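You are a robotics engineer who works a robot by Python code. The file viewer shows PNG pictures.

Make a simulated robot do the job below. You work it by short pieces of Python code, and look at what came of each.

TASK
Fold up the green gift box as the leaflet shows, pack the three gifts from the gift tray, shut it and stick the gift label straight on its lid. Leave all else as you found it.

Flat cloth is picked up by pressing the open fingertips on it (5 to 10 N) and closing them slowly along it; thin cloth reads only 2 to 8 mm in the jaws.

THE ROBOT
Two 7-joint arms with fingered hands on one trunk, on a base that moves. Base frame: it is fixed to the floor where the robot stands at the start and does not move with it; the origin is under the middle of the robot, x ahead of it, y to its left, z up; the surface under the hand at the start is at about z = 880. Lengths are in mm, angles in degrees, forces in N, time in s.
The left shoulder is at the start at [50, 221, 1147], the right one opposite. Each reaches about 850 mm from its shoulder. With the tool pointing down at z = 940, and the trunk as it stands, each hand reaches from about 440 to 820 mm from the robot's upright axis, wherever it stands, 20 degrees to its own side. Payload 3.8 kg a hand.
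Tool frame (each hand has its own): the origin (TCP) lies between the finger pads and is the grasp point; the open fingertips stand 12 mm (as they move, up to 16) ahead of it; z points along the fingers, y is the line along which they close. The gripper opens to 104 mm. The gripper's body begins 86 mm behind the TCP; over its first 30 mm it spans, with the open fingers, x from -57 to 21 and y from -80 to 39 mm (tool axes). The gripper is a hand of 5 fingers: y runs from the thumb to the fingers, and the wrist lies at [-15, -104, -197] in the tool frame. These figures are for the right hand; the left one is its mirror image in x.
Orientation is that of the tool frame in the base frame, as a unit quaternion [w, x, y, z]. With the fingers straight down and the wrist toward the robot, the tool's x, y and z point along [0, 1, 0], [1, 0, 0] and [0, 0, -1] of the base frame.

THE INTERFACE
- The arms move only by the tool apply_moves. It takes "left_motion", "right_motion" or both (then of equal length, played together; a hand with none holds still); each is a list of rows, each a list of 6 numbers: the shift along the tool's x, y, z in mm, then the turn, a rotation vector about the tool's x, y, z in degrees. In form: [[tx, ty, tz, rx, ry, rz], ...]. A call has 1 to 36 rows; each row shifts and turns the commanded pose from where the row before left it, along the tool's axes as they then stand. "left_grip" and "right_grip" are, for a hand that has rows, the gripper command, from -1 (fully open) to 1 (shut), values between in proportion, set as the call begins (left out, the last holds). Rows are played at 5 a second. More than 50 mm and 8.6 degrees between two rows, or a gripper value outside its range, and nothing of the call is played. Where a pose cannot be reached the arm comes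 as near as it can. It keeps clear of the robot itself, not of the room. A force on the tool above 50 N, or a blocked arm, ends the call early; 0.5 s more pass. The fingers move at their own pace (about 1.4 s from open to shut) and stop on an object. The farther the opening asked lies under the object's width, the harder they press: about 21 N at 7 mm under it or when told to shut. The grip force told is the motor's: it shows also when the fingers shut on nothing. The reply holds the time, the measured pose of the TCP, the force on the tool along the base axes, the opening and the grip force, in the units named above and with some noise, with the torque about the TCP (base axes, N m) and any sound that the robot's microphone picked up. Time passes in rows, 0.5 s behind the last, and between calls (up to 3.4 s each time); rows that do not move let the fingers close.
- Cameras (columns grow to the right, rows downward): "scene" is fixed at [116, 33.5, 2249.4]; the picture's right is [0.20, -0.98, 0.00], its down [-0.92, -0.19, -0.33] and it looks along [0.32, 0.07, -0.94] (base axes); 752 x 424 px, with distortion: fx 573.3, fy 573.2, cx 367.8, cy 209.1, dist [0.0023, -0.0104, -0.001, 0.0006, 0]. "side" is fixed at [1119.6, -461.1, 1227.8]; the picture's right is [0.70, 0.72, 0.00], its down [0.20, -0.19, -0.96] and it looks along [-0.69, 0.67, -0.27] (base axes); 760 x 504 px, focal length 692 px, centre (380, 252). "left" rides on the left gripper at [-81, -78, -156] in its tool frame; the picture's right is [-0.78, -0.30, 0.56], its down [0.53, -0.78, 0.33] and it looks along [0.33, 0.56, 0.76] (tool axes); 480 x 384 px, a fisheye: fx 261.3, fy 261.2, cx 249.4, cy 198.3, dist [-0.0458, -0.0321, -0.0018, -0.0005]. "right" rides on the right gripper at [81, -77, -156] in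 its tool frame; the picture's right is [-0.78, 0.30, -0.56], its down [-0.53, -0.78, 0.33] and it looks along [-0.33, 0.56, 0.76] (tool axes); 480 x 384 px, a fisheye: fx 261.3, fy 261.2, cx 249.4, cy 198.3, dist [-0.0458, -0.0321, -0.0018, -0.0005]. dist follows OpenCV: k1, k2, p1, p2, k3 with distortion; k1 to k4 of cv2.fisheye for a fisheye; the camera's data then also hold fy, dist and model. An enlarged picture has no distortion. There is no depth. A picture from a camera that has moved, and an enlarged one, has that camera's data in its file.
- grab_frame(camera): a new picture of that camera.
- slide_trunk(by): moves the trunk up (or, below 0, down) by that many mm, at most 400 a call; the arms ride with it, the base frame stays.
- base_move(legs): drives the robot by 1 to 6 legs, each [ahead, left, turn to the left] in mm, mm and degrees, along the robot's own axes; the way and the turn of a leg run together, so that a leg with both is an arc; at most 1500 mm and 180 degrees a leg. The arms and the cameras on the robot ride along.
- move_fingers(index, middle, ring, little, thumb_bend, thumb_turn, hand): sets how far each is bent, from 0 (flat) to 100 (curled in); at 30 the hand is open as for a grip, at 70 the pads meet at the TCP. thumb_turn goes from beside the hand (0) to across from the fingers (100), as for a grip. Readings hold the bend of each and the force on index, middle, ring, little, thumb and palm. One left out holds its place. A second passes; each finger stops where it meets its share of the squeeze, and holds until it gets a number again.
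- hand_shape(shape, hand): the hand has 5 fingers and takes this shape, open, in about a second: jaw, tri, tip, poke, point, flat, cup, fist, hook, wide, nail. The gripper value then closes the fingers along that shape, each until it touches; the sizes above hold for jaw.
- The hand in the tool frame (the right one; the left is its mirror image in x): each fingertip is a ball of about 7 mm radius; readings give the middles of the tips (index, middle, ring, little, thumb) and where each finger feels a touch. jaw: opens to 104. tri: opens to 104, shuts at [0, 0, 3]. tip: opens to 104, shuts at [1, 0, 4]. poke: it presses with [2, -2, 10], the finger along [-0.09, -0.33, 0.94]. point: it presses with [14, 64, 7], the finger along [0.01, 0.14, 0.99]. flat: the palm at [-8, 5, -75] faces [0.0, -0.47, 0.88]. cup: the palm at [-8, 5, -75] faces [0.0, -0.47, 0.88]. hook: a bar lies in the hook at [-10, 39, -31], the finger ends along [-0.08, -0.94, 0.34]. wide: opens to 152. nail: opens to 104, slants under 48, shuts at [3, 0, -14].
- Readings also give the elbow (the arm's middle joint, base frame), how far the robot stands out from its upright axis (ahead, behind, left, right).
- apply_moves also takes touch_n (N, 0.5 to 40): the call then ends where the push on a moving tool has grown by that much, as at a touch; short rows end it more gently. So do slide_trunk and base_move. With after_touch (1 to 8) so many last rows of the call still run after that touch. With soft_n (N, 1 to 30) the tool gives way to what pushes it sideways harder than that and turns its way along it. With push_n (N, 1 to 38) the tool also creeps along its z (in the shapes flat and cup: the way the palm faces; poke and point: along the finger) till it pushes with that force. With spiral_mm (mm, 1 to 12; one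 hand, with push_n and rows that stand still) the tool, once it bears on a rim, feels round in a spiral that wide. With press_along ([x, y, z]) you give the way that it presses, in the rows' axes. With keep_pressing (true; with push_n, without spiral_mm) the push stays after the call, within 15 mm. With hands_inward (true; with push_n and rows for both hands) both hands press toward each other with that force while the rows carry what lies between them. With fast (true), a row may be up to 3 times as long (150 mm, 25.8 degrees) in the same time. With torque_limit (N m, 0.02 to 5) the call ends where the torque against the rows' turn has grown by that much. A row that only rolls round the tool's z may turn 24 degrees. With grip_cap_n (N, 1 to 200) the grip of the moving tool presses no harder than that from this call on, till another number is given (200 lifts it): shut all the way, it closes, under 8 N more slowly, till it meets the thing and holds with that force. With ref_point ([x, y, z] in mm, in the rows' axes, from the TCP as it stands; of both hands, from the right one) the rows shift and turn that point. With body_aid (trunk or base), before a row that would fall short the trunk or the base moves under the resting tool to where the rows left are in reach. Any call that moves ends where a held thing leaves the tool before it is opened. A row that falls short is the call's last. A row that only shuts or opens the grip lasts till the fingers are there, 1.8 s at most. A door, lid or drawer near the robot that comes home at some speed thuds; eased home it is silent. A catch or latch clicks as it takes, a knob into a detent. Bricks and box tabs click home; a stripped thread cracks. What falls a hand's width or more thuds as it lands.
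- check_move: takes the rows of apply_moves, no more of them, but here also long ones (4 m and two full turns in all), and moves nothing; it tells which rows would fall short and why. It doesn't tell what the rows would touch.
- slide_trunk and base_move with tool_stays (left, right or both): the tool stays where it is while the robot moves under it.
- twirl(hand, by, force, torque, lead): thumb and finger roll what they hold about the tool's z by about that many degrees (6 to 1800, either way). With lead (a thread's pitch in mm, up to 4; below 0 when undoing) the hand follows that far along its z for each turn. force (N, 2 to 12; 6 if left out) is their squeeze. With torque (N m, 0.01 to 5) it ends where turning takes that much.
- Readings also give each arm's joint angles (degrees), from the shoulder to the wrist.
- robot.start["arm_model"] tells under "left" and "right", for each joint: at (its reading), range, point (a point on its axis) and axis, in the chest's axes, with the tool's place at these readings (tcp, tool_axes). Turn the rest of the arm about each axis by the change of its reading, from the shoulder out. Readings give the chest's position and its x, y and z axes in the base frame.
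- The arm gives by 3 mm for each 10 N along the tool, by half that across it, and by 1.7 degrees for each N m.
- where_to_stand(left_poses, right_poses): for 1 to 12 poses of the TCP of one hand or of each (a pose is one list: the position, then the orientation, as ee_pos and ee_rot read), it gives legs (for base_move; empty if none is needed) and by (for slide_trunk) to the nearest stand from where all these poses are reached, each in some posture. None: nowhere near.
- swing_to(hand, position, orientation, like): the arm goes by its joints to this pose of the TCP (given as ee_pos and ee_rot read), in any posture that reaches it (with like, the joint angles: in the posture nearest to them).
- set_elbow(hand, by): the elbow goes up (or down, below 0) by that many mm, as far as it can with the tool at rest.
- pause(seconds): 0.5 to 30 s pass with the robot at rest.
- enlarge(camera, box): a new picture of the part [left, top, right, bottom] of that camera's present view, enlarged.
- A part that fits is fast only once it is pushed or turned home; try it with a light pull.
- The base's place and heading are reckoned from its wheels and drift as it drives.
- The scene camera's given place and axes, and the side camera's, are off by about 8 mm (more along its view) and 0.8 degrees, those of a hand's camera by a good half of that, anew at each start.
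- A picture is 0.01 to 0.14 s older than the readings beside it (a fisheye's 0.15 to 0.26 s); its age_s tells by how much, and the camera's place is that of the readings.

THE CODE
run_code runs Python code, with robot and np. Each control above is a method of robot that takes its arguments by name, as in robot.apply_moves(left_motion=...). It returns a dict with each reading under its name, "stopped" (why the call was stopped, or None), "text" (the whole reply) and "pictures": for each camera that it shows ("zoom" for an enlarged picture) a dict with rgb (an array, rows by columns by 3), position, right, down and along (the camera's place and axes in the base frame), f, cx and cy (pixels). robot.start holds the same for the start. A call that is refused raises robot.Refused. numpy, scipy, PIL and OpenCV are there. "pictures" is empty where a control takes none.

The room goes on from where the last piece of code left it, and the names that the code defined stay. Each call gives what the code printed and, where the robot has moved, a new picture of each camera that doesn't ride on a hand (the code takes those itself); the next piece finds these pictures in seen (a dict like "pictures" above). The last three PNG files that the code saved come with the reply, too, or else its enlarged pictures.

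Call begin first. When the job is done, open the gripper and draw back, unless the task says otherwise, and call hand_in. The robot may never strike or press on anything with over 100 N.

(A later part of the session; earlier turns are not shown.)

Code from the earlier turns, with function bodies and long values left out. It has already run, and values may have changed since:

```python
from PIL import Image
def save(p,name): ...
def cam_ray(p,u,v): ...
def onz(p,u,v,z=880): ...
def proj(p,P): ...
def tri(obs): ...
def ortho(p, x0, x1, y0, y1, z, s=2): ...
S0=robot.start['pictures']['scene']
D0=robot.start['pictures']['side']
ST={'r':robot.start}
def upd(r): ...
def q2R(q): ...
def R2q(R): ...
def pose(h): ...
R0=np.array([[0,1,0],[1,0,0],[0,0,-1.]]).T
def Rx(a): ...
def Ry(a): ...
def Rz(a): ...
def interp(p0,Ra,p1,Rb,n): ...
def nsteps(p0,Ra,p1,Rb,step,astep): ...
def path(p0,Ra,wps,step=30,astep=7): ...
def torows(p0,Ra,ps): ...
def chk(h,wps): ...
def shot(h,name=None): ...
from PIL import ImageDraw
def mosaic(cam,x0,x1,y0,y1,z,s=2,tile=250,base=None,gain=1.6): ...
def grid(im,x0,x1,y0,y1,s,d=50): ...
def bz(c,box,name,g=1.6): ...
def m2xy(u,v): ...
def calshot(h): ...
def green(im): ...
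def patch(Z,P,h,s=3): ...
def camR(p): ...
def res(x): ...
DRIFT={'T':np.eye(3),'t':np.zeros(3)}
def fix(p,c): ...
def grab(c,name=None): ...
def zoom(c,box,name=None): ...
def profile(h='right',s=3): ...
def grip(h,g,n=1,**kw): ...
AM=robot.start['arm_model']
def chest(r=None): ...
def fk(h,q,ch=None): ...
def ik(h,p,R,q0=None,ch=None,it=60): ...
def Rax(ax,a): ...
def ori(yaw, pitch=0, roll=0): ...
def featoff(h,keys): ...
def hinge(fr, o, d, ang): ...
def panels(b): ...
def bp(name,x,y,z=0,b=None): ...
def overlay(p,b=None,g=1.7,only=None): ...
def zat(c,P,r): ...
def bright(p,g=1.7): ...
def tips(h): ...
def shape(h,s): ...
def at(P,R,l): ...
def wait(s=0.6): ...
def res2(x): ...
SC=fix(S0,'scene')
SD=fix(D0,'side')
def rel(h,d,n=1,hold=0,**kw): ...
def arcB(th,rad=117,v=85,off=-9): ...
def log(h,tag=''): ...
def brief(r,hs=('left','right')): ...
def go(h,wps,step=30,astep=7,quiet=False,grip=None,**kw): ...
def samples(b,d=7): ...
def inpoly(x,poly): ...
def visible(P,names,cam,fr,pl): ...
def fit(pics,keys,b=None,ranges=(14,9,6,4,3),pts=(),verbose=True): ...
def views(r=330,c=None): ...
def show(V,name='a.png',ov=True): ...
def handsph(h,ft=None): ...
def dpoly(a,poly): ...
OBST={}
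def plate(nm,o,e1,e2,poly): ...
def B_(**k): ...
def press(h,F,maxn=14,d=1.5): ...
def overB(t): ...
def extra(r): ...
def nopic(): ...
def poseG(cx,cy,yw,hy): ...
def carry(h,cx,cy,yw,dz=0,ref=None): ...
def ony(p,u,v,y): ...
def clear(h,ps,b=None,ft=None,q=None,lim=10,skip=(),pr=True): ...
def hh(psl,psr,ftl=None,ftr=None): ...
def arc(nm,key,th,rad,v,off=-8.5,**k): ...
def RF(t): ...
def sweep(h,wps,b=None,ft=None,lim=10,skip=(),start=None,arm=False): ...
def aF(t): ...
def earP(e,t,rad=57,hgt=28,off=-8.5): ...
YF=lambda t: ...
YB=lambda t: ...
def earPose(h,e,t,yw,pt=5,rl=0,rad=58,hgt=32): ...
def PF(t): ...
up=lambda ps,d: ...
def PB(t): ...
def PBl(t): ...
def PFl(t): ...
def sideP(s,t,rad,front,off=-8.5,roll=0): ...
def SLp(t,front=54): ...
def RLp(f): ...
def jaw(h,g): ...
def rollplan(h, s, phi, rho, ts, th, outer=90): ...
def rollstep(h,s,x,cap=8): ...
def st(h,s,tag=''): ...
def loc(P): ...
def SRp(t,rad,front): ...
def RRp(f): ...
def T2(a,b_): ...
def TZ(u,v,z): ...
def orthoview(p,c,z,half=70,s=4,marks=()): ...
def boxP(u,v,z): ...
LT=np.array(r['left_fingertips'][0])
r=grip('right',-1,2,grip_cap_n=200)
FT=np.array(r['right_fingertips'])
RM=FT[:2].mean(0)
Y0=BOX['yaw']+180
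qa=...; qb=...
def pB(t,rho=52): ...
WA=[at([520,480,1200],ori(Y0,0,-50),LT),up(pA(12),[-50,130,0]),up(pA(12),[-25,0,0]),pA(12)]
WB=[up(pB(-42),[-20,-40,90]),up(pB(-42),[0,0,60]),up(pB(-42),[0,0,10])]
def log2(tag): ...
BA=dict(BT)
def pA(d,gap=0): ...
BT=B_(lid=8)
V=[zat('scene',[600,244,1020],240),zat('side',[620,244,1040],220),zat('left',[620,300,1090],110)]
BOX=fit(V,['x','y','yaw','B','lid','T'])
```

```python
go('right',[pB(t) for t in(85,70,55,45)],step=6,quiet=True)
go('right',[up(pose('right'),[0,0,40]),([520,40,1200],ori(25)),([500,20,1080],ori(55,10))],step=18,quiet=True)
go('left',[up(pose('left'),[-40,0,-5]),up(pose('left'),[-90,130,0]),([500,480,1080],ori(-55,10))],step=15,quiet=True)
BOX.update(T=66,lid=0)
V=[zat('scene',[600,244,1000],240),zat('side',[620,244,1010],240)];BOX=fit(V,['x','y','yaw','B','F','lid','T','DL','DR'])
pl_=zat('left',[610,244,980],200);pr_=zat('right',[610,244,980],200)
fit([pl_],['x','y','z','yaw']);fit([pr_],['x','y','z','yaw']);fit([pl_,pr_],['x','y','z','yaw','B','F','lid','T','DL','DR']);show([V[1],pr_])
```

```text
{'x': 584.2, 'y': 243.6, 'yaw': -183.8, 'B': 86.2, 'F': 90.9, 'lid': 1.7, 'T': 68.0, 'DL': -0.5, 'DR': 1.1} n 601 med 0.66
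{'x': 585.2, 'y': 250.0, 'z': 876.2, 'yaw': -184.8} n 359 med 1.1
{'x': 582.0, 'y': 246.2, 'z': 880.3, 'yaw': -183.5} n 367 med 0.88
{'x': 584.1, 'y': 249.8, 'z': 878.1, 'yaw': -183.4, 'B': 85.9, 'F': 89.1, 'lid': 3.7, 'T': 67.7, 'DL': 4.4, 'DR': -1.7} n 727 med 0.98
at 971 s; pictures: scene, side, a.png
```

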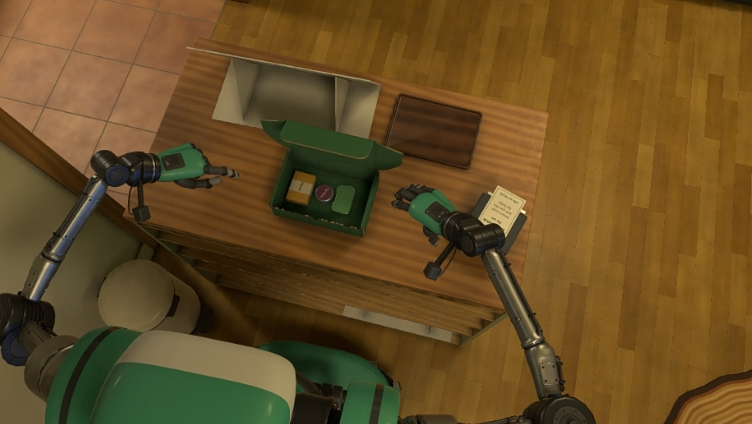

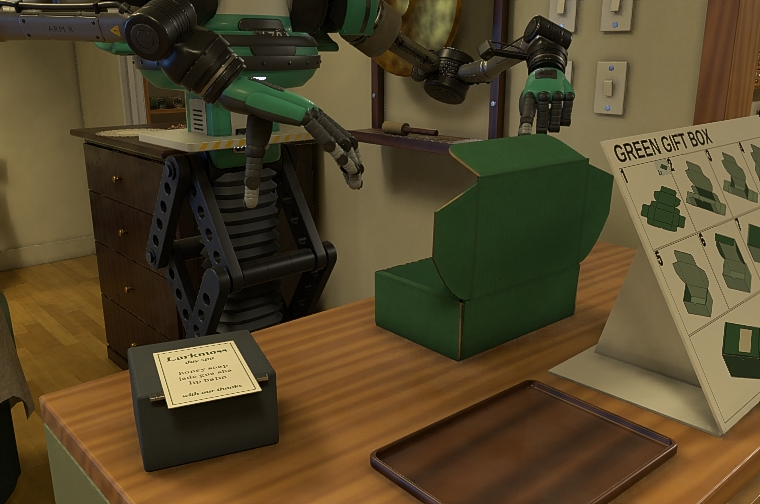

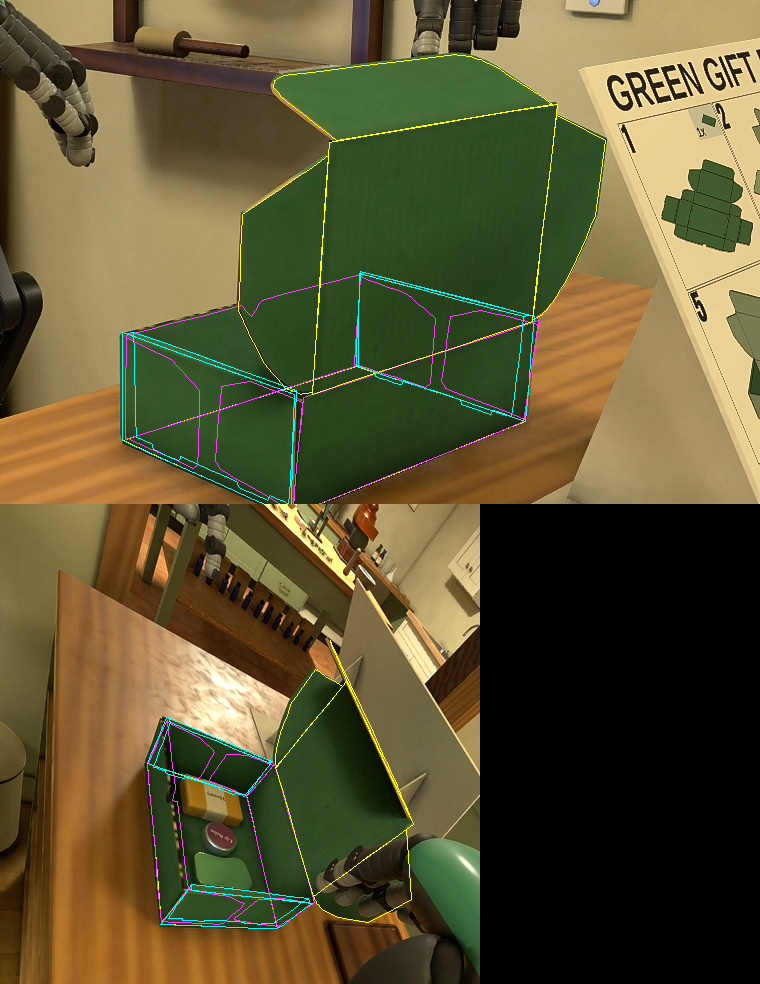

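```python
def tipview(h,idx=(0,),r=35):
    T=tips(h);ims=[]
    for c in('scene','side'):
        p=zat(c,T[list(idx)].mean(0),r);I=bright(p);D=ImageDraw.Draw(I)
        for i in idx:
            u,v=proj(p,T[i]);rr=(8 if i==4 else 6.7)*p['f']/np.linalg.norm(T[i]-p['position']);D.ellipse([u-rr,v-rr,u+rr,v+rr],outline=(0,255,255))
        ims.append(np.array(I.resize((I.width//2,I.height//2),Image.LANCZOS))[:210,:376]);print(h,c,'px/mm',round(p['f']/np.linalg.norm(T[idx[0]]-p['position'])/2,2))
    return np.hstack(ims)
go('right',[([520,20,1000],ori(20,10))],step=18,quiet=True);shape('right','point');wait(0.6)
Image.fromarray(np.vstack([tipview('left'),tipview('right')])).save('a.png')
```

```text
left scene px/mm 3.46
left side px/mm 5.16
right scene px/mm 3.38
right side px/mm 5.42
at 975 s; pictures: scene, side, a.png
```

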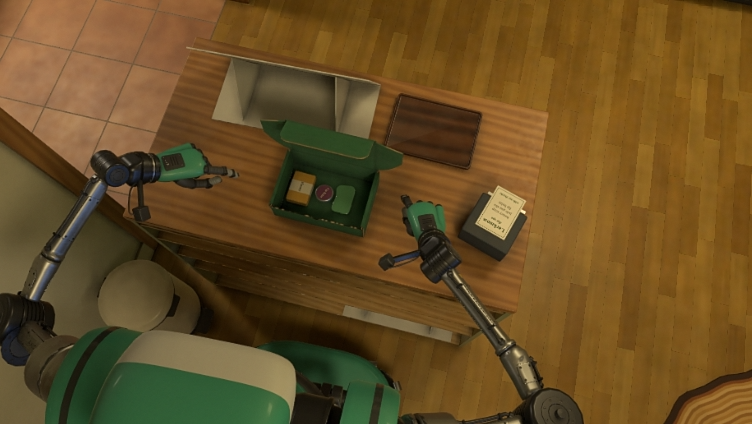

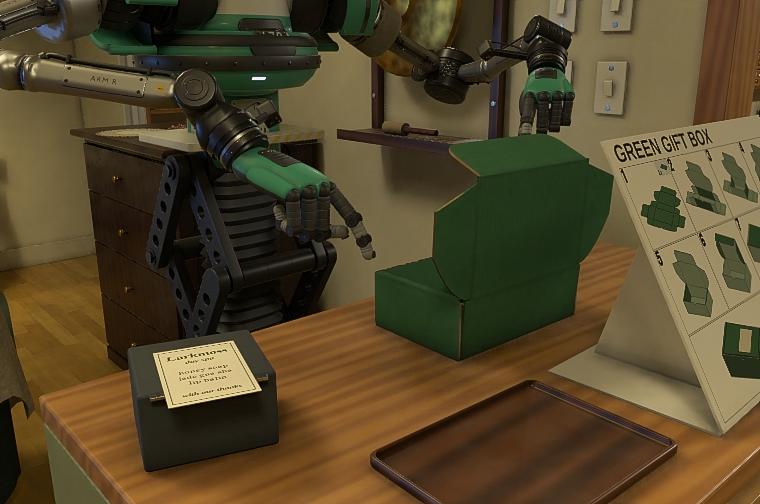

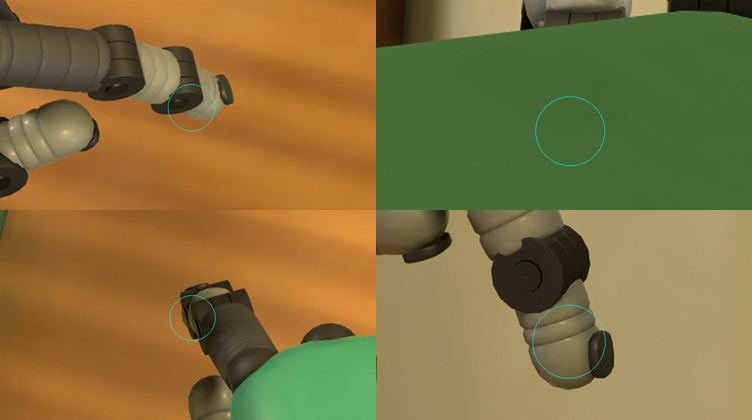

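```python
def setdrift(t,yaw=0,c=(585,244,0)):
    global SC,SD
    T=Rz(yaw);c=np.array(c,float);DRIFT['T']=T;DRIFT['t']=c+np.array(t,float)-T@c
    SC=fix(S0,'scene');SD=fix(D0,'side')
setdrift([-2,3.5,0])
r=upd(robot.slide_trunk(by=-130,tool_stays='both'));print(r['stopped'],r['chest position'])
V=[zat('scene',[600,244,1000],240),zat('side',[620,244,1010],240)];BOX=fit(V,['x','y','yaw','B','lid','T','DL','DR']);BOX['F']=87.5
Y0=BOX['yaw']+180
def gift(nm,u,v,du,dv,h):
    R,t=panels(BOX)[0]['base'];plate(nm,t+R@np.array([u,v,h-1.5]),R[:,0],R[:,1],[(du,dv),(du,-dv),(-du,-dv),(-du,dv)])
gift('soap',-4,-68,40,28,25);gift('balm',-6,-8,21,21,19);gift('gua',-4,43,38,24,12)
LT=np.array(ST['r']['left_fingertips'][0]);RT=np.array(ST['r']['right_fingertips'][0])
def pD(s,t,w=52,l=62):
    sg=1 if s=='L' else -1;T=RT if s=='L' else LT
    P=bp('D'+s,w,sg*l,-8.3,B_(**{'D'+s:t}))
    return at(P,ori(Y0+sg*np.interp(t,[0,50,115],[76,62,52]),np.interp(t,[0,115],[35,25])),T)
HLp=at(bp('base',42,84,8),ori(Y0-72,-12),LT)
q=ik('left',*HLp);print(q[0].round(),q[1],clear('left',HLp,B_(DL=115),q=q[0],pr=False,lim=12))
q=None
for t in(-22,0,30,60,90,115):
    ps=pD('L',t);q,er,a,el=ik('right',*ps,q);print(t,(ps[0]+ps[1]@RT),q.round(),round(er),hh(HLp,ps),clear('right',ps,B_(DL=max(t,0)),q=q,pr=False))
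nopic()
```

```text
None [41.8, 239.4, 1190.9]
{'x': 582.3, 'y': 247.1, 'yaw': -183.8, 'B': 86.5, 'lid': 1.4, 'T': 68.2, 'DL': -0.5, 'DR': 1.1} n 604 med 0.73
[ 71.  24. -69.  88.  74. -75. -18.] 2.7847474288855413e-13 ['base:indexT:-0', 'base:index3:7', 'F:thumb1:-4', 'table:indexT:3', 'table:index3:10', 'gua:index3:10', 'gua:indexT:10']
-22 [ 681.    89.6 1015.9] [ 60.  30. -24.  49. 107. -79. -78.] 0 palm/indexT:139 []
0 [ 661.8   84.  1016.6] [ 54.  31. -17.  58. 103. -81. -74.] 0 palm/indexT:131 ['DL:index2:-3', 'DL:index3:-3']
30 [ 634.9   88.6 1017.6] [ 39.  37. -12.  82.  98. -71. -59.] 0 palm/indexT:112 ['DL:indexT:-0', 'DL:index3:1']
60 [ 614.   106.  1018.5] [ 30.  41. -11.  98.  90. -62. -44.] 0 palm/indexT:87 ['DL:indexT:-0', 'DL:index3:3']
90 [ 604.5  131.6 1018.9] [ 29.  44. -14. 107.  82. -57. -31.] 0 palm/indexT:63 ['DL:indexT:-0', 'DL:index3:4']
115 [ 607.4  154.2 1018.8] [ 32.  45. -21. 111.  73. -54. -18.] 0 palm/indexT:49 ['DL:indexT:-0', 'DL:index3:5']
at 978 s; pictures: scene, side, n.png
```

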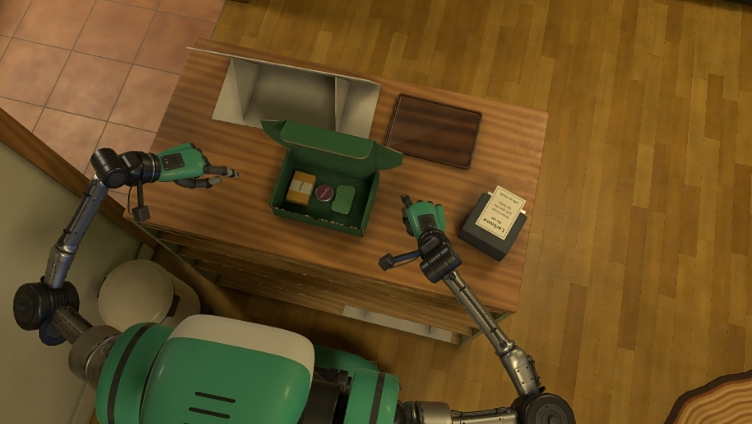

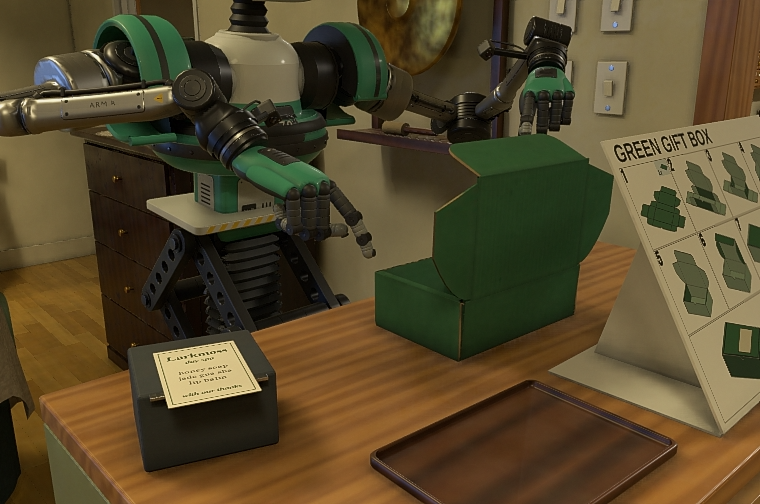

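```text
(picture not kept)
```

```python
import inspect
print(BOX)
print(pose('left'),pose('right'))
```

```text
{'x': np.float64(582.2649922770004), 'y': np.float64(247.14735386293793), 'z': 881.6, 'yaw': np.float64(-183.81085956815429), 'F': 87.5, 'B': np.float64(86.45205594476641), 'FL': np.float64(90.17211937368735), 'FR': np.float64(88.69824246645554), 'BL': np.float64(93.27364904459097), 'BR': np.float64(90.80884815545258), 'SL': 90, 'SR': 90, 'RL': 180, 'RR': 180, 'lid': np.float64(1.3948042175647877), 'DL': np.float64(-0.5067652511548362), 'DR': np.float64(1.137551812057716), 'T': np.float64(68.24111107657751), 'pitch': 0, 'roll': 0}
(array([ 499.8,  479.9, 1080. ]), array([[ 0.8,  0.6,  0.1],
       [ 0.6, -0.8, -0.1],
       [ 0. ,  0.2, -1. ]])) (array([ 519.7,   19.9, 1001.2]), array([[-0.3,  0.9,  0.2],
       [ 0.9,  0.3,  0.1],
       [ 0. ,  0.2, -1. ]]))
at 978 s; pictures: none, as the robot has not moved
```

```python
V=views(260);show(V);nopic()
```

```text
at 978 s; pictures: a.png, n.png
```

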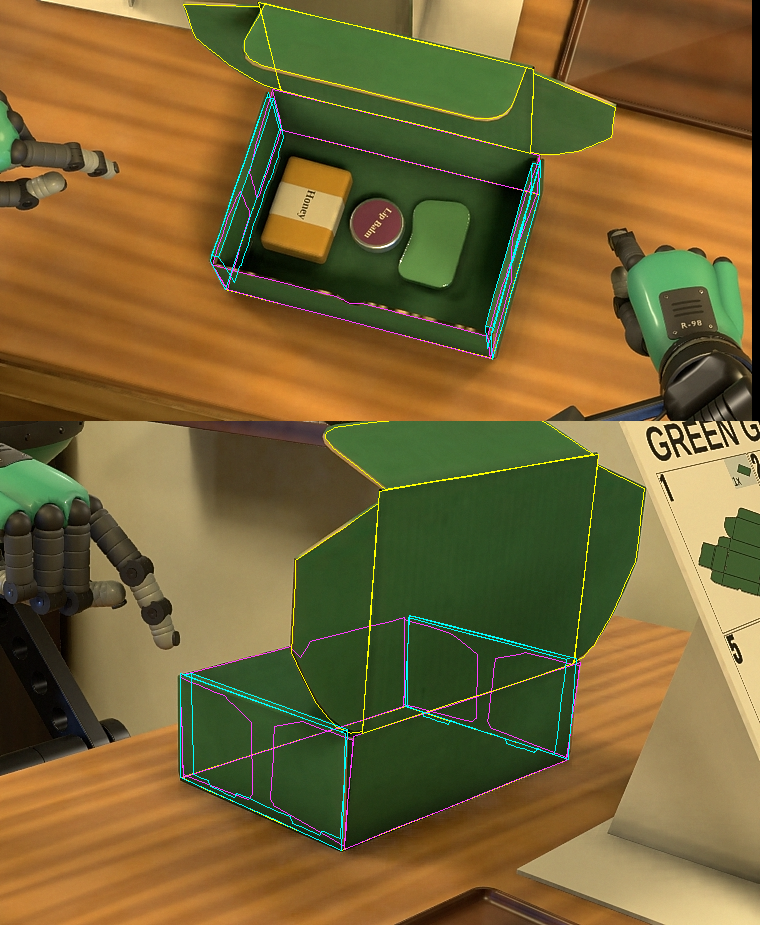

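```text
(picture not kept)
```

```python
print(OBST.keys())
for k in OBST:
    if k not in('table','leaflet','disp','label','tray'):
        (Rk,t),poly=OBST[k];Rb,tb=panels(BOX)[0]['base']
        print(k,np.round([(Rb.T@(t+Rk@np.array([a,b,0])-tb)) for a,b in poly]).tolist()[:8])
for (u,v,yw,pt,rl) in [(30,90,-72,-12,0),(30,90,-85,-12,0),(50,85,-90,-12,0),(50,85,-100,-12,0),(52,80,-95,-15,0),(50,85,-85,-12,10),(50,85,-85,-12,-10)]:
    H=at(bp('base',u,v,8),ori(Y0+yw,pt,rl),LT)
    q,e1,e2,el=ik('left',*H)
    print((u,v,yw,pt,rl),np.round(q),round(e1,1),round(e2,1));clear('left',H,q=q,skip=('table','base'),b=B_(lid=20))
    print('   ',[hh(H,pD('L',t)) for t in(0,50,90,115)])
```

```text
dict_keys(['table', 'leaflet', 'gusset258', 'gusset508', 'disp', 'label', 'dispS0', 'dispS1', 'dispS2', 'dispS3', 'tray', 'rim0', 'rim1', 'rim2', 'rim3', 'soap', 'balm', 'gua'])
gusset258 [[-169.0, -22.0, 1.0], [-346.0, -34.0, 1.0], [-238.0, -27.0, 203.0]]
gusset508 [[-152.0, -272.0, 1.0], [-330.0, -283.0, 1.0], [-222.0, -276.0, 203.0]]
dispS0 [[-93.0, 374.0, -2.0], [-61.0, 488.0, -2.0], [-61.0, 488.0, 70.0], [-93.0, 374.0, 70.0]]
dispS1 [[-61.0, 488.0, -2.0], [46.0, 457.0, -2.0], [46.0, 457.0, 70.0], [-61.0, 488.0, 70.0]]
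dispS2 [[46.0, 457.0, -2.0], [11.0, 344.0, -2.0], [11.0, 344.0, 70.0], [46.0, 457.0, 70.0]]
dispS3 [[11.0, 344.0, -2.0], [-93.0, 374.0, -2.0], [-93.0, 374.0, 70.0], [11.0, 344.0, 70.0]]
rim0 [[-178.0, 113.0, -2.0], [-182.0, 337.0, -2.0], [-182.0, 337.0, 8.0], [-178.0, 113.0, 8.0]]
rim1 [[-182.0, 337.0, -2.0], [-346.0, 334.0, -2.0], [-346.0, 334.0, 8.0], [-182.0, 337.0, 8.0]]
rim2 [[-346.0, 334.0, -2.0], [-342.0, 110.0, -2.0], [-342.0, 110.0, 8.0], [-346.0, 334.0, 8.0]]
rim3 [[-342.0, 110.0, -2.0], [-178.0, 113.0, -2.0], [-178.0, 113.0, 8.0], [-342.0, 110.0, 8.0]]
soap [[36.0, -40.0, 24.0], [36.0, -96.0, 24.0], [-44.0, -96.0, 24.0], [-44.0, -40.0, 24.0]]
balm [[15.0, 13.0, 18.0], [15.0, -29.0, 18.0], [-27.0, -29.0, 18.0], [-27.0, 13.0, 18.0]]
gua [[34.0, 67.0, 10.0], [34.0, 19.0, 10.0], [-42.0, 19.0, 10.0], [-42.0, 67.0, 10.0]]
(30, 90, -72, -12, 0) [ 71.  22. -69.  85.  74. -75. -20.] 0.0 0.0
  clear left F:thumb0:7 T:wrist:-29 T:forearm:-11
    ['palm/indexT:119', 'palm/indexT:84', 'palm/indexT:52', 'palm/indexT:39']
(30, 90, -85, -12, 0) [ 74.  18. -69.  76.  81. -77. -37.] 0.0 0.0
  clear left lid:wrist:7 T:wrist:-36 T:forearm:-15
    ['palm/indexT:108', 'palm/indexT:77', 'palm/indexT:46', 'palm/indexT:30']
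(50, 85, -90, -12, 0) [ 74.  20. -70.  79.  83. -78. -41.] 0.0 0.0
  clear left F:thumb1:1 T:wrist:-37 T:forearm:-15
    ['palm/indexT:117', 'palm/indexT:86', 'palm/indexT:54', 'palm/indexT:38']
(50, 85, -100, -12, 0) [ 76.  16. -71.  71.  88. -80. -54.] 0.0 0.0
  clear left F:thumb1:8 lid:wrist:-4 T:wrist:-35 T:forearm:-18
    ['palm/indexT:105', 'palm/indexT:76', 'palm/indexT:45', 'palm/indexT:28']
(52, 80, -95, -15, 0) [ 77.  18. -73.  76.  85. -80. -45.] 0.0 0.0
  clear left F:thumb1:2 T:wrist:-31 T:forearm:-9
    ['palm/indexT:112', 'palm/indexT:82', 'palm/indexT:50', 'palm/indexT:32']
(50, 85, -85, -12, 10) [ 69.  25. -69.  93.  70. -73. -30.] 0.0 0.0
  clear left F:thumb1:-11 F:index1:7 T:wrist:-1
    ['palm/indexT:131', 'palm/indexT:97', 'palm/indexT:62', 'palm/indexT:45']
(50, 85, -85, -12, -10) [ 75.  17. -71.  69.  90. -81. -39.] 0.0 0.0
  clear left F:thumb1:6 lid:wrist:-14 lid:forearm:2 T:wrist:-37 T:forearm:-25
    ['palm/indexT:118', 'palm/indexT:87', 'palm/indexT:56', 'palm/indexT:42']
at 978 s; pictures: none, as the robot has not moved
```

```python
def pT(y,rot,w=45,b=None,back=0,tilt=0):
    RT_,t=panels(b or BOX)[0]['T'];z=-RT_[:,0];yy=-RT_[:,2];R=np.array([np.cross(yy,z),yy,z]).T@Ry(rot)@Rx(tilt)
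    return (bp('T',w,y,0,b)-R[:,2]*back,R)
print(bp('T',45,50),bp('T',45,-50))
for h,sg in(('left',1),('right',-1)):
  for y in(-30,0):
    for rot in(0,-20,-35):
        H=pT(sg*y,sg*rot)
        print(h,y,rot,np.round(H[0]),np.round(H[1][:,2],2))
        q,e1,e2,el=ik(h,*H);print('   ',np.round(q),round(e1,1),round(e2,1),np.round(el))
print(AM['left']['range'])
```

```text
[ 629.3  294.1 1117.1] [ 622.7  194.3 1117.1]
left -30 0 [ 624.  214. 1117.] [ 0.9 -0.1 -0.4]
    [ 35.   9. -46. 112. -50. -54.  58.] 0.0 0.0 [244. 485. 943.]
left -30 -20 [ 624.  214. 1117.] [ 0.8 -0.4 -0.4]
    [ 25.   7. -31. 115. -24. -29.  43.] 0.0 0.0 [203. 482. 921.]
left -30 -35 [ 624.  214. 1117.] [ 0.7 -0.6 -0.3]
    [ 25.  11. -25. 112.  17. -17.  18.] 0.0 0.0 [205. 502. 924.]
left 0 0 [ 626.  244. 1117.] [ 0.9 -0.1 -0.4]
    [ 31.  11. -41. 115. -47. -51.  55.] 0.0 0.0 [228. 496. 935.]
left 0 -20 [ 626.  244. 1117.] [ 0.8 -0.4 -0.4]
    [ 23.   9. -26. 117. -15. -27.  36.] 0.0 0.0 [193. 492. 917.]
left 0 -35 [ 626.  244. 1117.] [ 0.7 -0.6 -0.3]
    [ 25.  15. -22. 113.  26. -17.  12.] 0.0 0.0 [200. 523. 926.]
right -30 0 [ 628.  274. 1117.] [ 0.9 -0.1 -0.4]
    [ 51.  12. -61. 106. -49. -73.  69.] 0.0 0.0 [296. -16. 991.]
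right -30 -20 [ 628.  274. 1117.] [ 0.9  0.3 -0.4]
    [ 46.  22. -55. 112. -42. -52.  80.] 0.0 0.0 [273. -68. 983.]
right -30 -35 [ 628.  274. 1117.] [ 0.8  0.5 -0.3]
    [ 37.  22. -43. 112. -36. -28.  79.] 0.0 0.0 [242. -72. 959.]
right 0 0 [ 626.  244. 1117.] [ 0.9 -0.1 -0.4]
    [ 49.  17. -59. 111. -48. -72.  69.] 0.0 0.0 [287. -42. 987.]
right 0 -20 [ 626.  244. 1117.] [ 0.9  0.3 -0.4]
    [ 43.  26. -52. 116. -40. -50.  79.] 0.0 0.0 [260. -92. 982.]
right 0 -35 [ 626.  244. 1117.] [ 0.8  0.5 -0.3]
    [ 34.  26. -39. 114. -32. -26.  78.] 0.0 0.0 [229. -93. 959.]
[[-66.0, 170.0], [-23.0, 147.0], [-147.0, 147.0], [2.0, 144.0], [-164.0, 164.0], [-115.0, 115.0], [-172.0, 172.0]]
at 978 s; pictures: none, as the robot has not moved
```

```python
H=pT(0,-20);Hp=pT(0,-20,back=70)
print(jaw('left',0.0),jaw('left',1))
clear('left',H,ft=jaw('left',0.1),lim=15);clear('left',H,ft=jaw('left',1),lim=15)
print([hh(H,pD('L',t),ftl=jaw('left',1)) for t in(-22,0,50,90,120)])
wp=[(np.array([500,420,1150.]),Hp[1]),Hp]
sweep('left',wp,ft=jaw('left',-1),arm=True,lim=25);chk('left',wp+[H])
```

```text
[[ -6.1  33.    3.7]
 [ 11.2  32.5   3.5]
 [ 28.1  33.6   1.1]
 [ 42.5  35.4 -12.2]
 [  0.4 -34.1   2.7]] [[ -5.3   7.5   2.6]
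 [ 10.4   9.3   3.2]
 [ 27.8  12.1   0.9]
 [ 42.1  13.  -11.1]
 [ -1.3  -6.1   0.8]]
  clear left 
  clear left T:thumbT:-3 T:indexT:-1
['thumbT/indexT:174', 'thumbT/indexT:174', 'thumbT/indexT:156', 'thumb1/indexT:129', 'thumb1/index2:108']
  sweep left {}
left hand would fall short: row 1, 2 (row 1: joint 4 at its end (1 is at the shoulder); short by 20.0 mm and 14.0 degrees; another posture of the arm reaches the last pose; with body_aid the robot looks for a place from which the rows are in reach)
left fingertips at the last pose, as now bent (base frame): [[646.0, 230.0, 1175.0], [579.0, 276.0, 1129.0], [580.0, 291.0, 1128.0], [580.0, 305.0, 1127.0], [609.0, 238.0, 1157.0]]
at 978 s; pictures: scene, side
```

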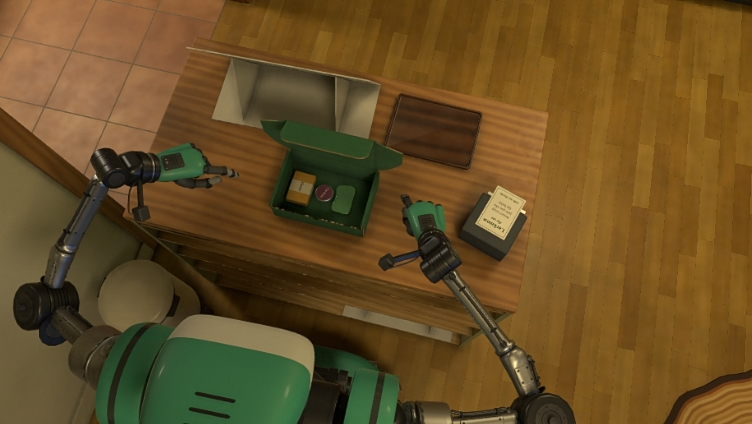

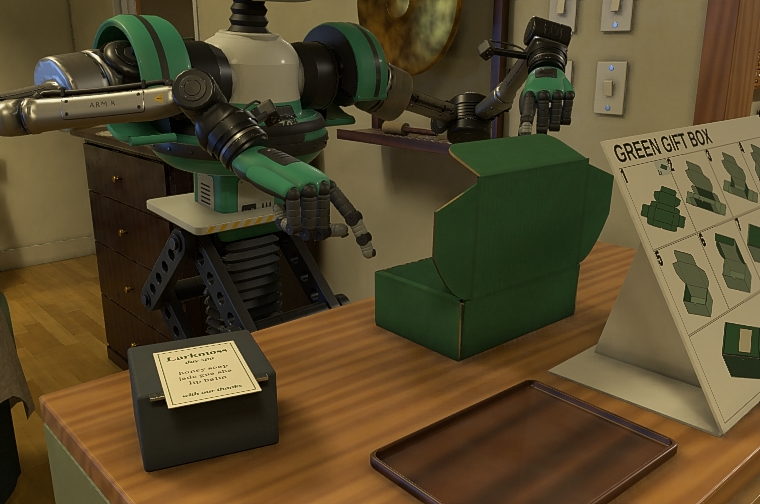

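```python
Hp=pT(0,-20,back=50)
wp=[(np.array([570,400,1140.]),Hp[1]),Hp]
sweep('left',wp,ft=jaw('left',-0.3),arm=True,lim=25);r=chk('left',wp+[H]);nopic()
```

```text
sweep left {}
every row is in reach
left fingertips at the last pose, as now bent (base frame): [[646.0, 230.0, 1175.0], [579.0, 276.0, 1129.0], [580.0, 291.0, 1128.0], [580.0, 305.0, 1127.0], [609.0, 238.0, 1157.0]]
at 978 s; pictures: scene, side, n.png
```

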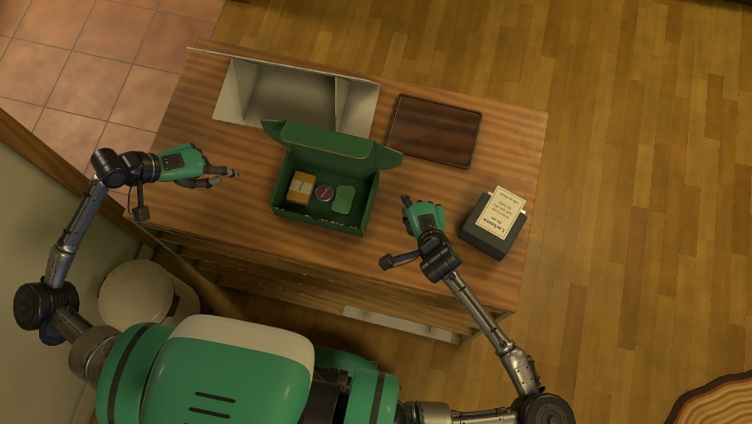

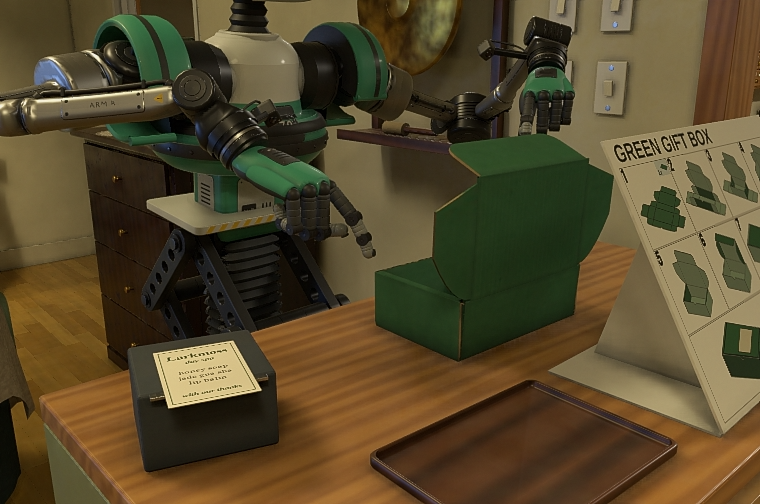

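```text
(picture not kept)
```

```python
shape('left','jaw')
go('left',wp,grip=0.0)
pl=grab('left');V=views(260)
BOX=fit([pl]+V,['x','y','yaw','B','lid','T','DL','DR'],ranges=(6,4,3))
show([pl]+V);nopic()
```

```text
left pos [ 583.7  264.6 1135. ] F [-0.5, -0.1, -0.2] open 51.8 ff [0.0, 0.1, 0.1, 0.0, 0.1, 0.0] J [ 16   8 -22 128  -6 -31  24]
{'x': 583.4, 'y': 246.5, 'yaw': -183.7, 'B': 86.6, 'lid': 1.4, 'T': 68.3, 'DL': -0.8, 'DR': 1.3} n 704 med 0.87
at 983 s; pictures: scene, side, a.png, n.png
```

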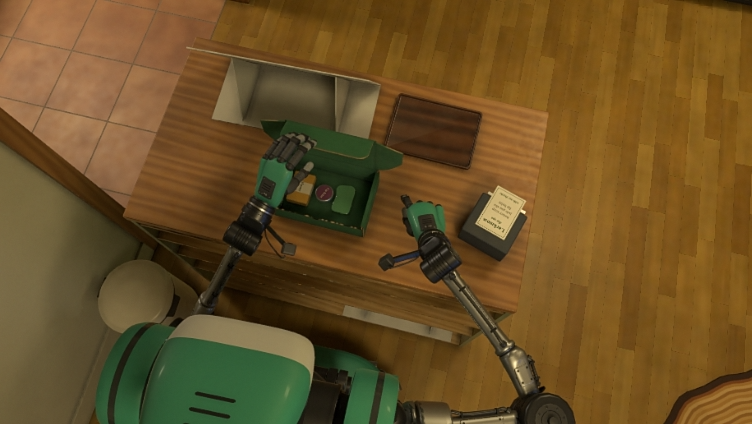

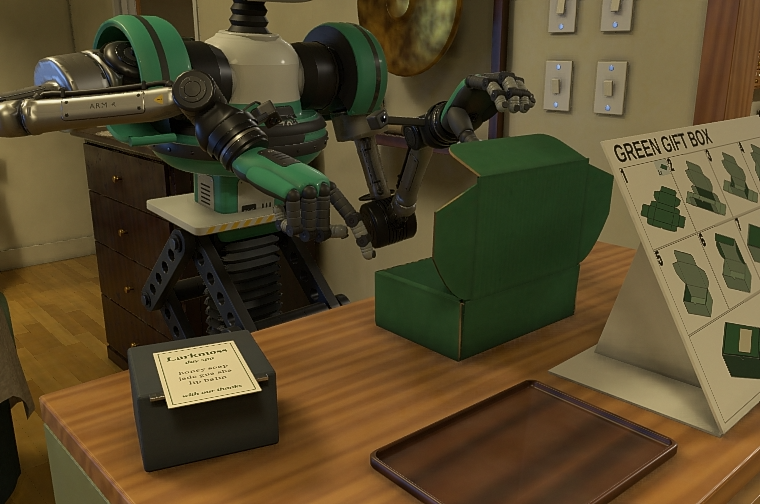

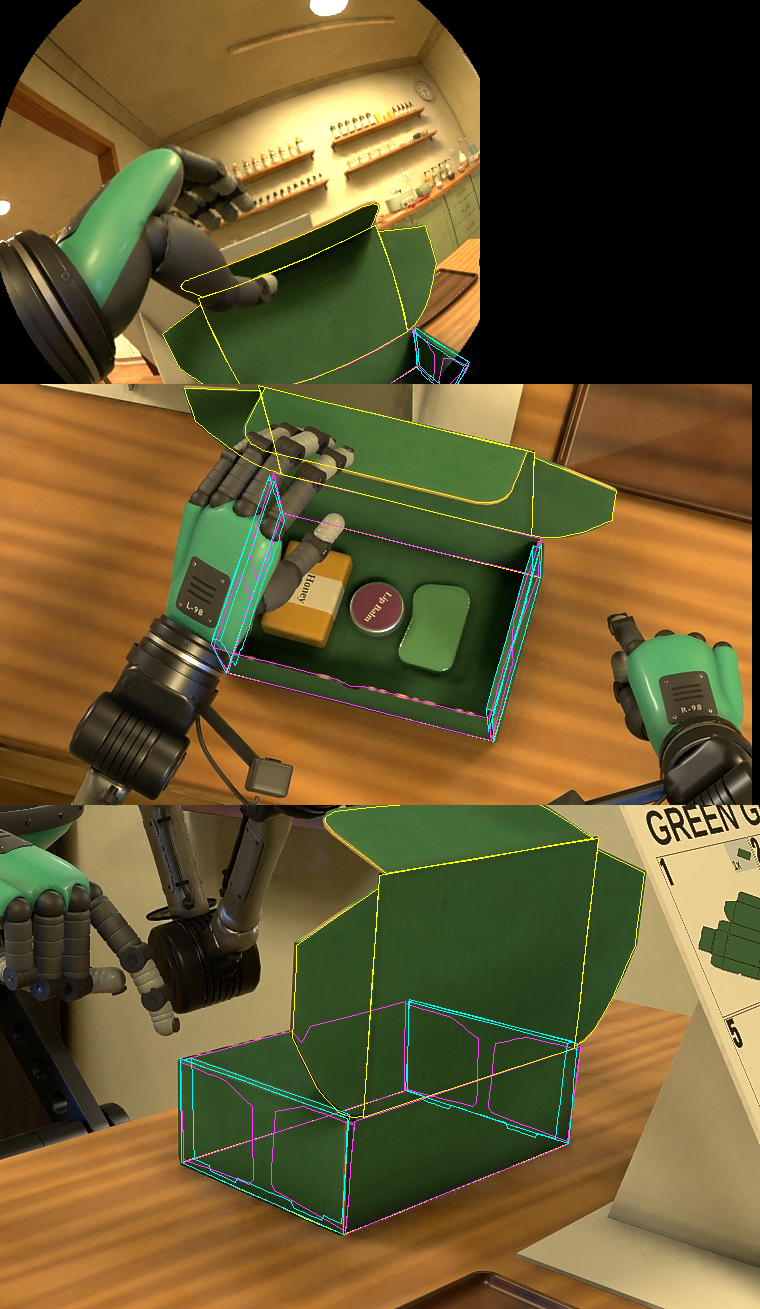

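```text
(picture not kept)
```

```python
H=pT(0,-20,w=42)
go('left',[H],step=15)
grip('left',0.7,3);r=grip('left',1,5,grip_cap_n=15);brief(r,('left',))
p0=pD('L',-22);pre=(p0[0]+np.array([0,-35,0]),p0[1])
wp=[(pre[0]+np.array([-30,-15,10]),pre[1]),pre,p0]
s=sweep('right',wp,arm=True,lim=12);chk('right',wp+[pD('L',t) for t in(0,40,80,118)]);nopic()
```

```text
left pos [ 628.4  243.8 1116.3] F [-0.3, 0.3, -0.3] open 51.8 ff [0.0, 0.1, 0.0, 0.0, 0.0, 0.1] J [ 25  12 -28 116 -18 -27  41]
left pos [ 628.   243.7 1116.7] F [-0.3, 0.4, 0.4] open 0.3 ff [7.6, 2.8, 2.0, 2.0, 13.2, 0.0] J [ 25  11 -28 116 -18 -27  41]
  sweep right {}
every row is in reach
right fingertips at the last pose, as now bent (base frame): [[610.0, 157.0, 1018.0], [569.0, 76.0, 1041.0], [577.0, 62.0, 1045.0], [585.0, 53.0, 1048.0], [580.0, 130.0, 1029.0]]
at 989 s; pictures: scene, side, n.png
```

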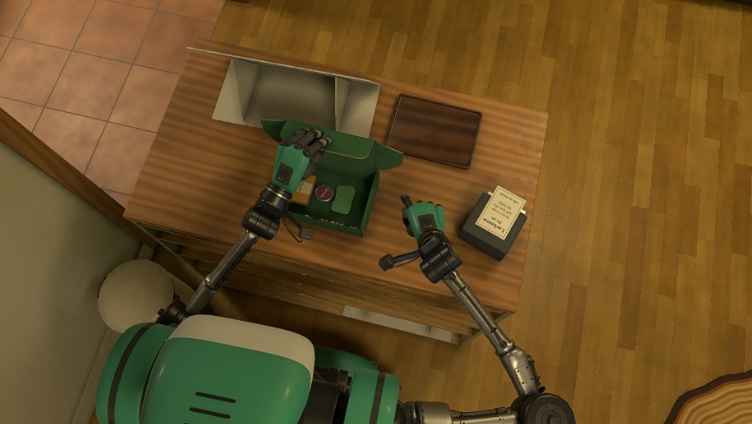

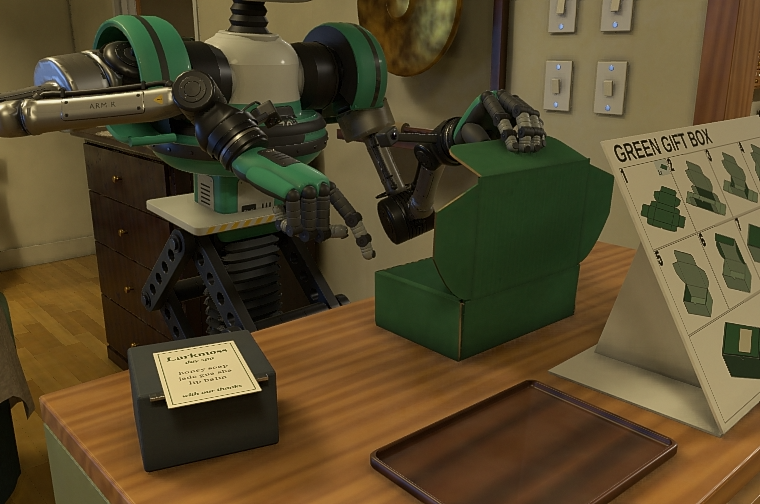

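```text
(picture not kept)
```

```python
go('right',wp)
for ts in([-10,0,10,20],[30,40,50]):
    go('right',[pD('L',t) for t in ts],step=8,quiet=True);log2(ts[-1])
V=views(260);b=fit(V,['x','y','yaw','lid','T','DL'],B_(DL=50),ranges=(9,6,4,3));Bk=dict(BOX);BOX=b;show(V);BOX=Bk;nopic()
```

```text
right pos [680.4  34.8 978.8] F [-0.2, -1.4, -0.8] open 0.0 ff [0.1, 0.0, 0.1, 0.0, 0.0, 0.0] J [ 66  36 -43  48 124 -73 -81]
20 A [-0.8, -0.5, 2.1] 9.4 B [0.7, -0.8, -0.4] [1.2, 0.1, 0.0] 
50 A [-1.3, 2.1, 1.7] 8.7 B [0.7, -1.9, 0.0] [2.1, 0.1, 0.0] 
{'x': 574.8, 'y': 254.1, 'yaw': -188.3, 'lid': -2.5, 'T': 75.9, 'DL': 33.9} n 498 med 0.87
at 997 s; pictures: scene, side, a.png, n.png
```

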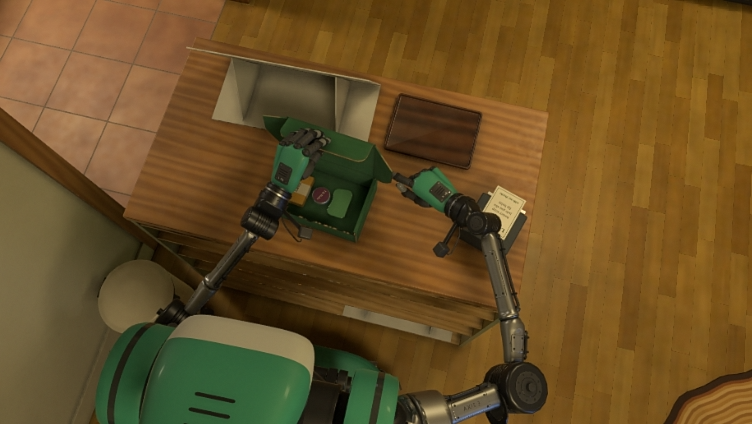

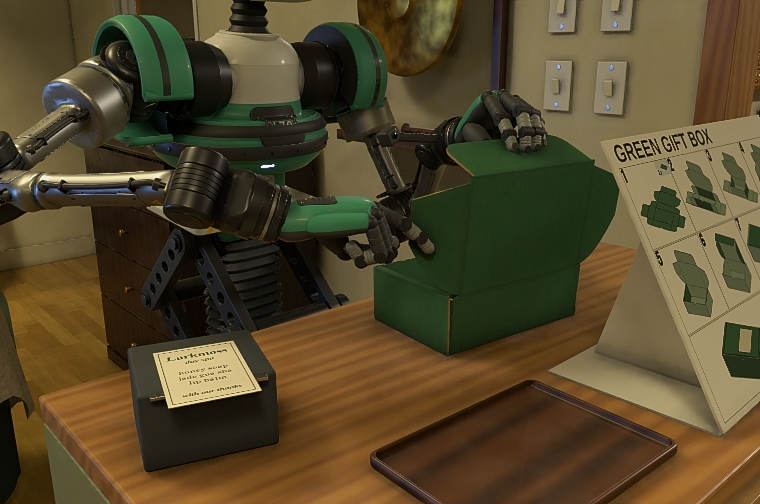

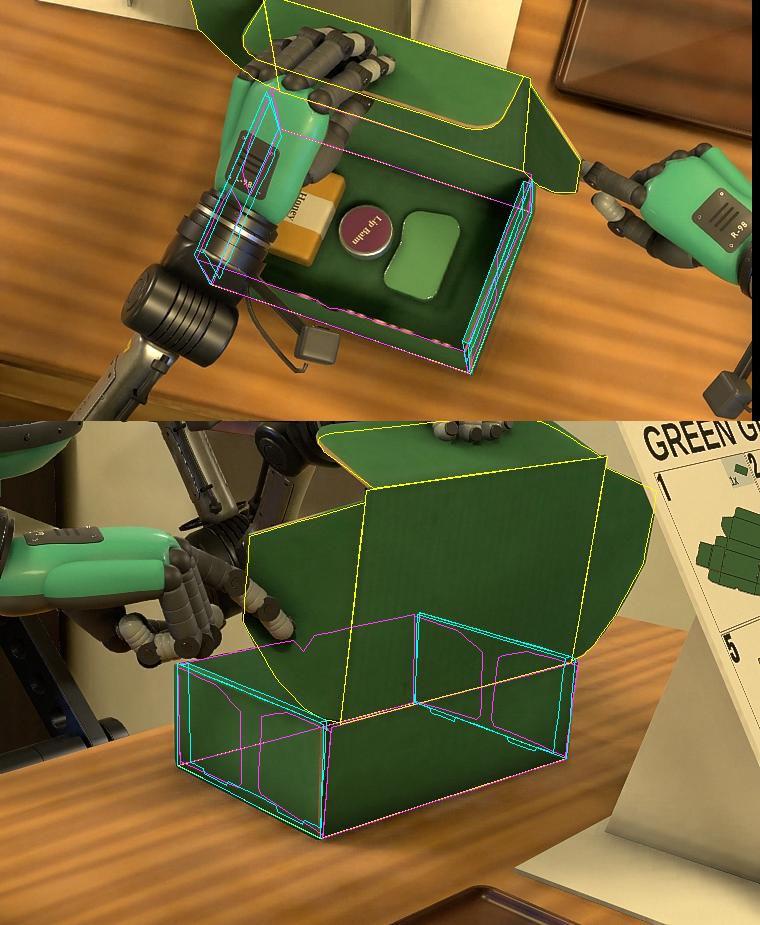

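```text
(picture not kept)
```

```python
BOX=b;Y0=BOX['yaw']+180
def finD(h,s):
    R,t=panels(BOX)[0]['D'+s];return np.round(R.T@(tips(h)[0]-t),1)
print(finD('right','L'))
def stepD(h,s,ts,w=52,l=62,keys=('x','y','yaw','lid','T')):
    global BOX,V
    go(h,[pD(s,t,w,l) for t in ts],step=8,quiet=True);log2(ts[-1])
    V=views(260);BOX=fit(V,list(keys)+['D'+s],B_(**{'D'+s:ts[-1]-3}),ranges=(9,6,4,3));print('finger in flap',finD(h,s))
stepD('right','L',[42,50,58])
stepD('right','L',[64,72,80])
show(V);nopic()
```

```text
[43.3 61.5 -7.1]
58 A [-1.2, 1.5, 1.4] 8.5 B [1.2, -2.0, -1.4] [3.0, 0.0, 0.1] 
{'x': 568.9, 'y': 258.3, 'yaw': -192.1, 'lid': -4.8, 'T': 76.7, 'DL': 48.4} n 478 med 0.77
finger in flap [ 42.5  62.2 -10.3]
80 A [-0.7, 1.0, 1.4] 7.2 B [0.1, -1.3, -0.3] [1.7, 0.0, 0.1] 
{'x': 565.0, 'y': 262.7, 'yaw': -194.1, 'lid': -6.6, 'T': 78.5, 'DL': 82.7} n 465 med 0.79
finger in flap [ 46.5  59.  -10.8]
at 1002 s; pictures: scene, side, a.png, n.png
```

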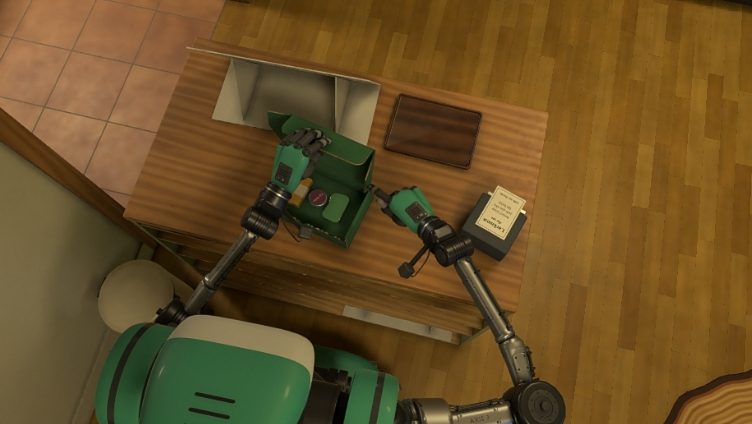

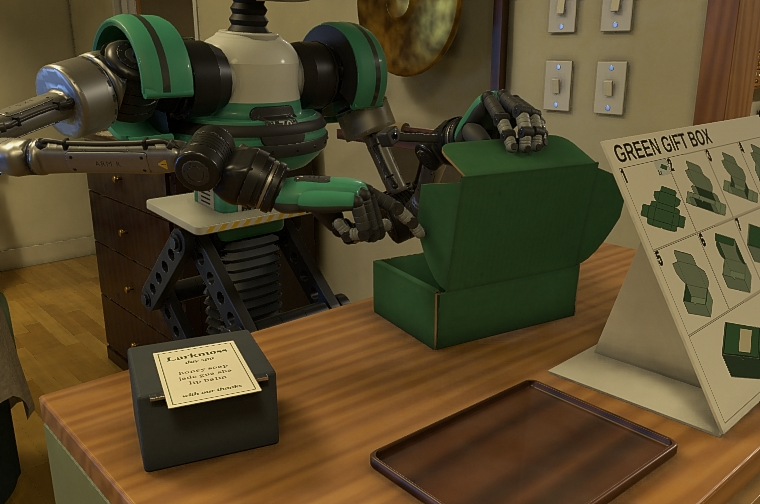

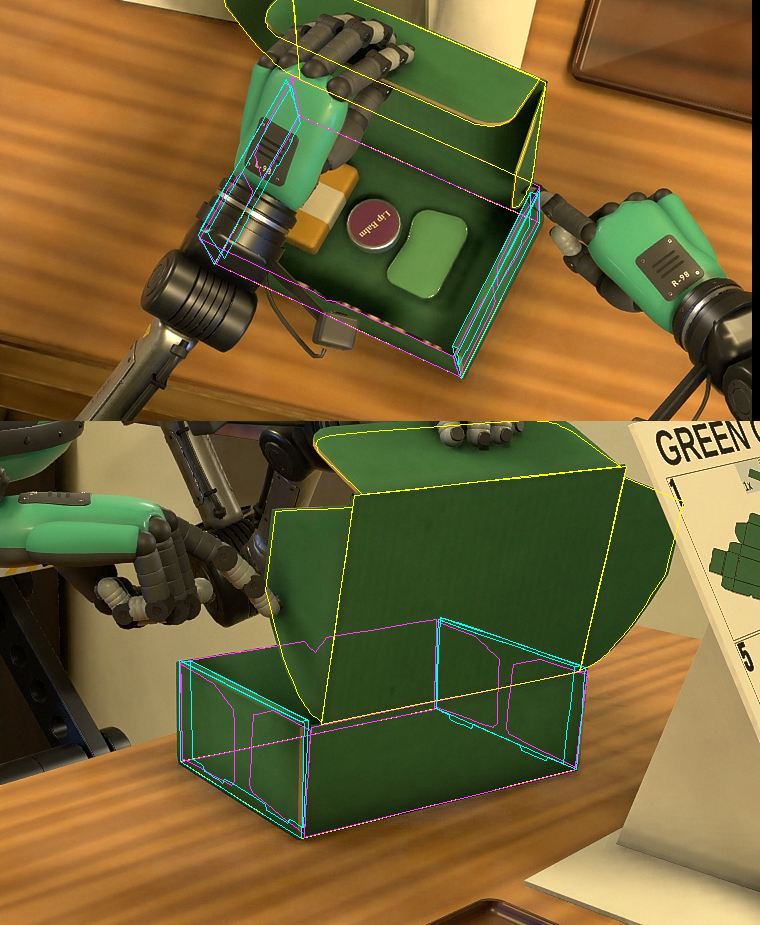

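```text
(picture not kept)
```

```python
Y0=BOX['yaw']+180
clear('right',pD('L',112),b=B_(DL=112))
stepD('right','L',[88,96])
stepD('right','L',[103,110])
a1=zat('scene',bp('DL',30,100),70)
go('right',[pD('L',t) for t in(100,90,80,70,62)],step=8,quiet=True);log2('off')
V=views(260);BOX=fit(V,['x','y','yaw','lid','T','DL'],B_(DL=82),ranges=(12,9,6,4,3))
a2=zat('scene',bp('DL',30,100),70)
show([V[0],a2]);nopic()
```

```text
clear right DL:indexT:-0 DL:index3:5
96 A [0.1, 2.2, 0.8] 7.1 B [0.7, -2.1, 0.2] [1.2, 0.0, 0.0] 
{'x': 565.7, 'y': 262.3, 'yaw': -193.6, 'lid': -6.4, 'T': 78.1, 'DL': 99.7} n 470 med 0.79
finger in flap [ 52.8  63.4 -11.9]
110 A [0.0, 1.9, 1.0] 6.9 B [-0.6, -1.7, -1.1] [1.7, 0.1, 0.0] 
{'x': 566.6, 'y': 261.1, 'yaw': -192.9, 'lid': -6.0, 'T': 77.7, 'DL': 112.4} n 475 med 0.77
finger in flap [ 52.7  60.5 -11.3]
off A [0.1, 1.0, 1.4] 6.8 B [-0.5, -0.5, -1.3] [0.0, 0.1, 0.0] 
{'x': 567.6, 'y': 259.6, 'yaw': -192.5, 'lid': -5.6, 'T': 78.3, 'DL': 78.9} n 466 med 0.85
at 1009 s; pictures: scene, side, a.png, n.png
```

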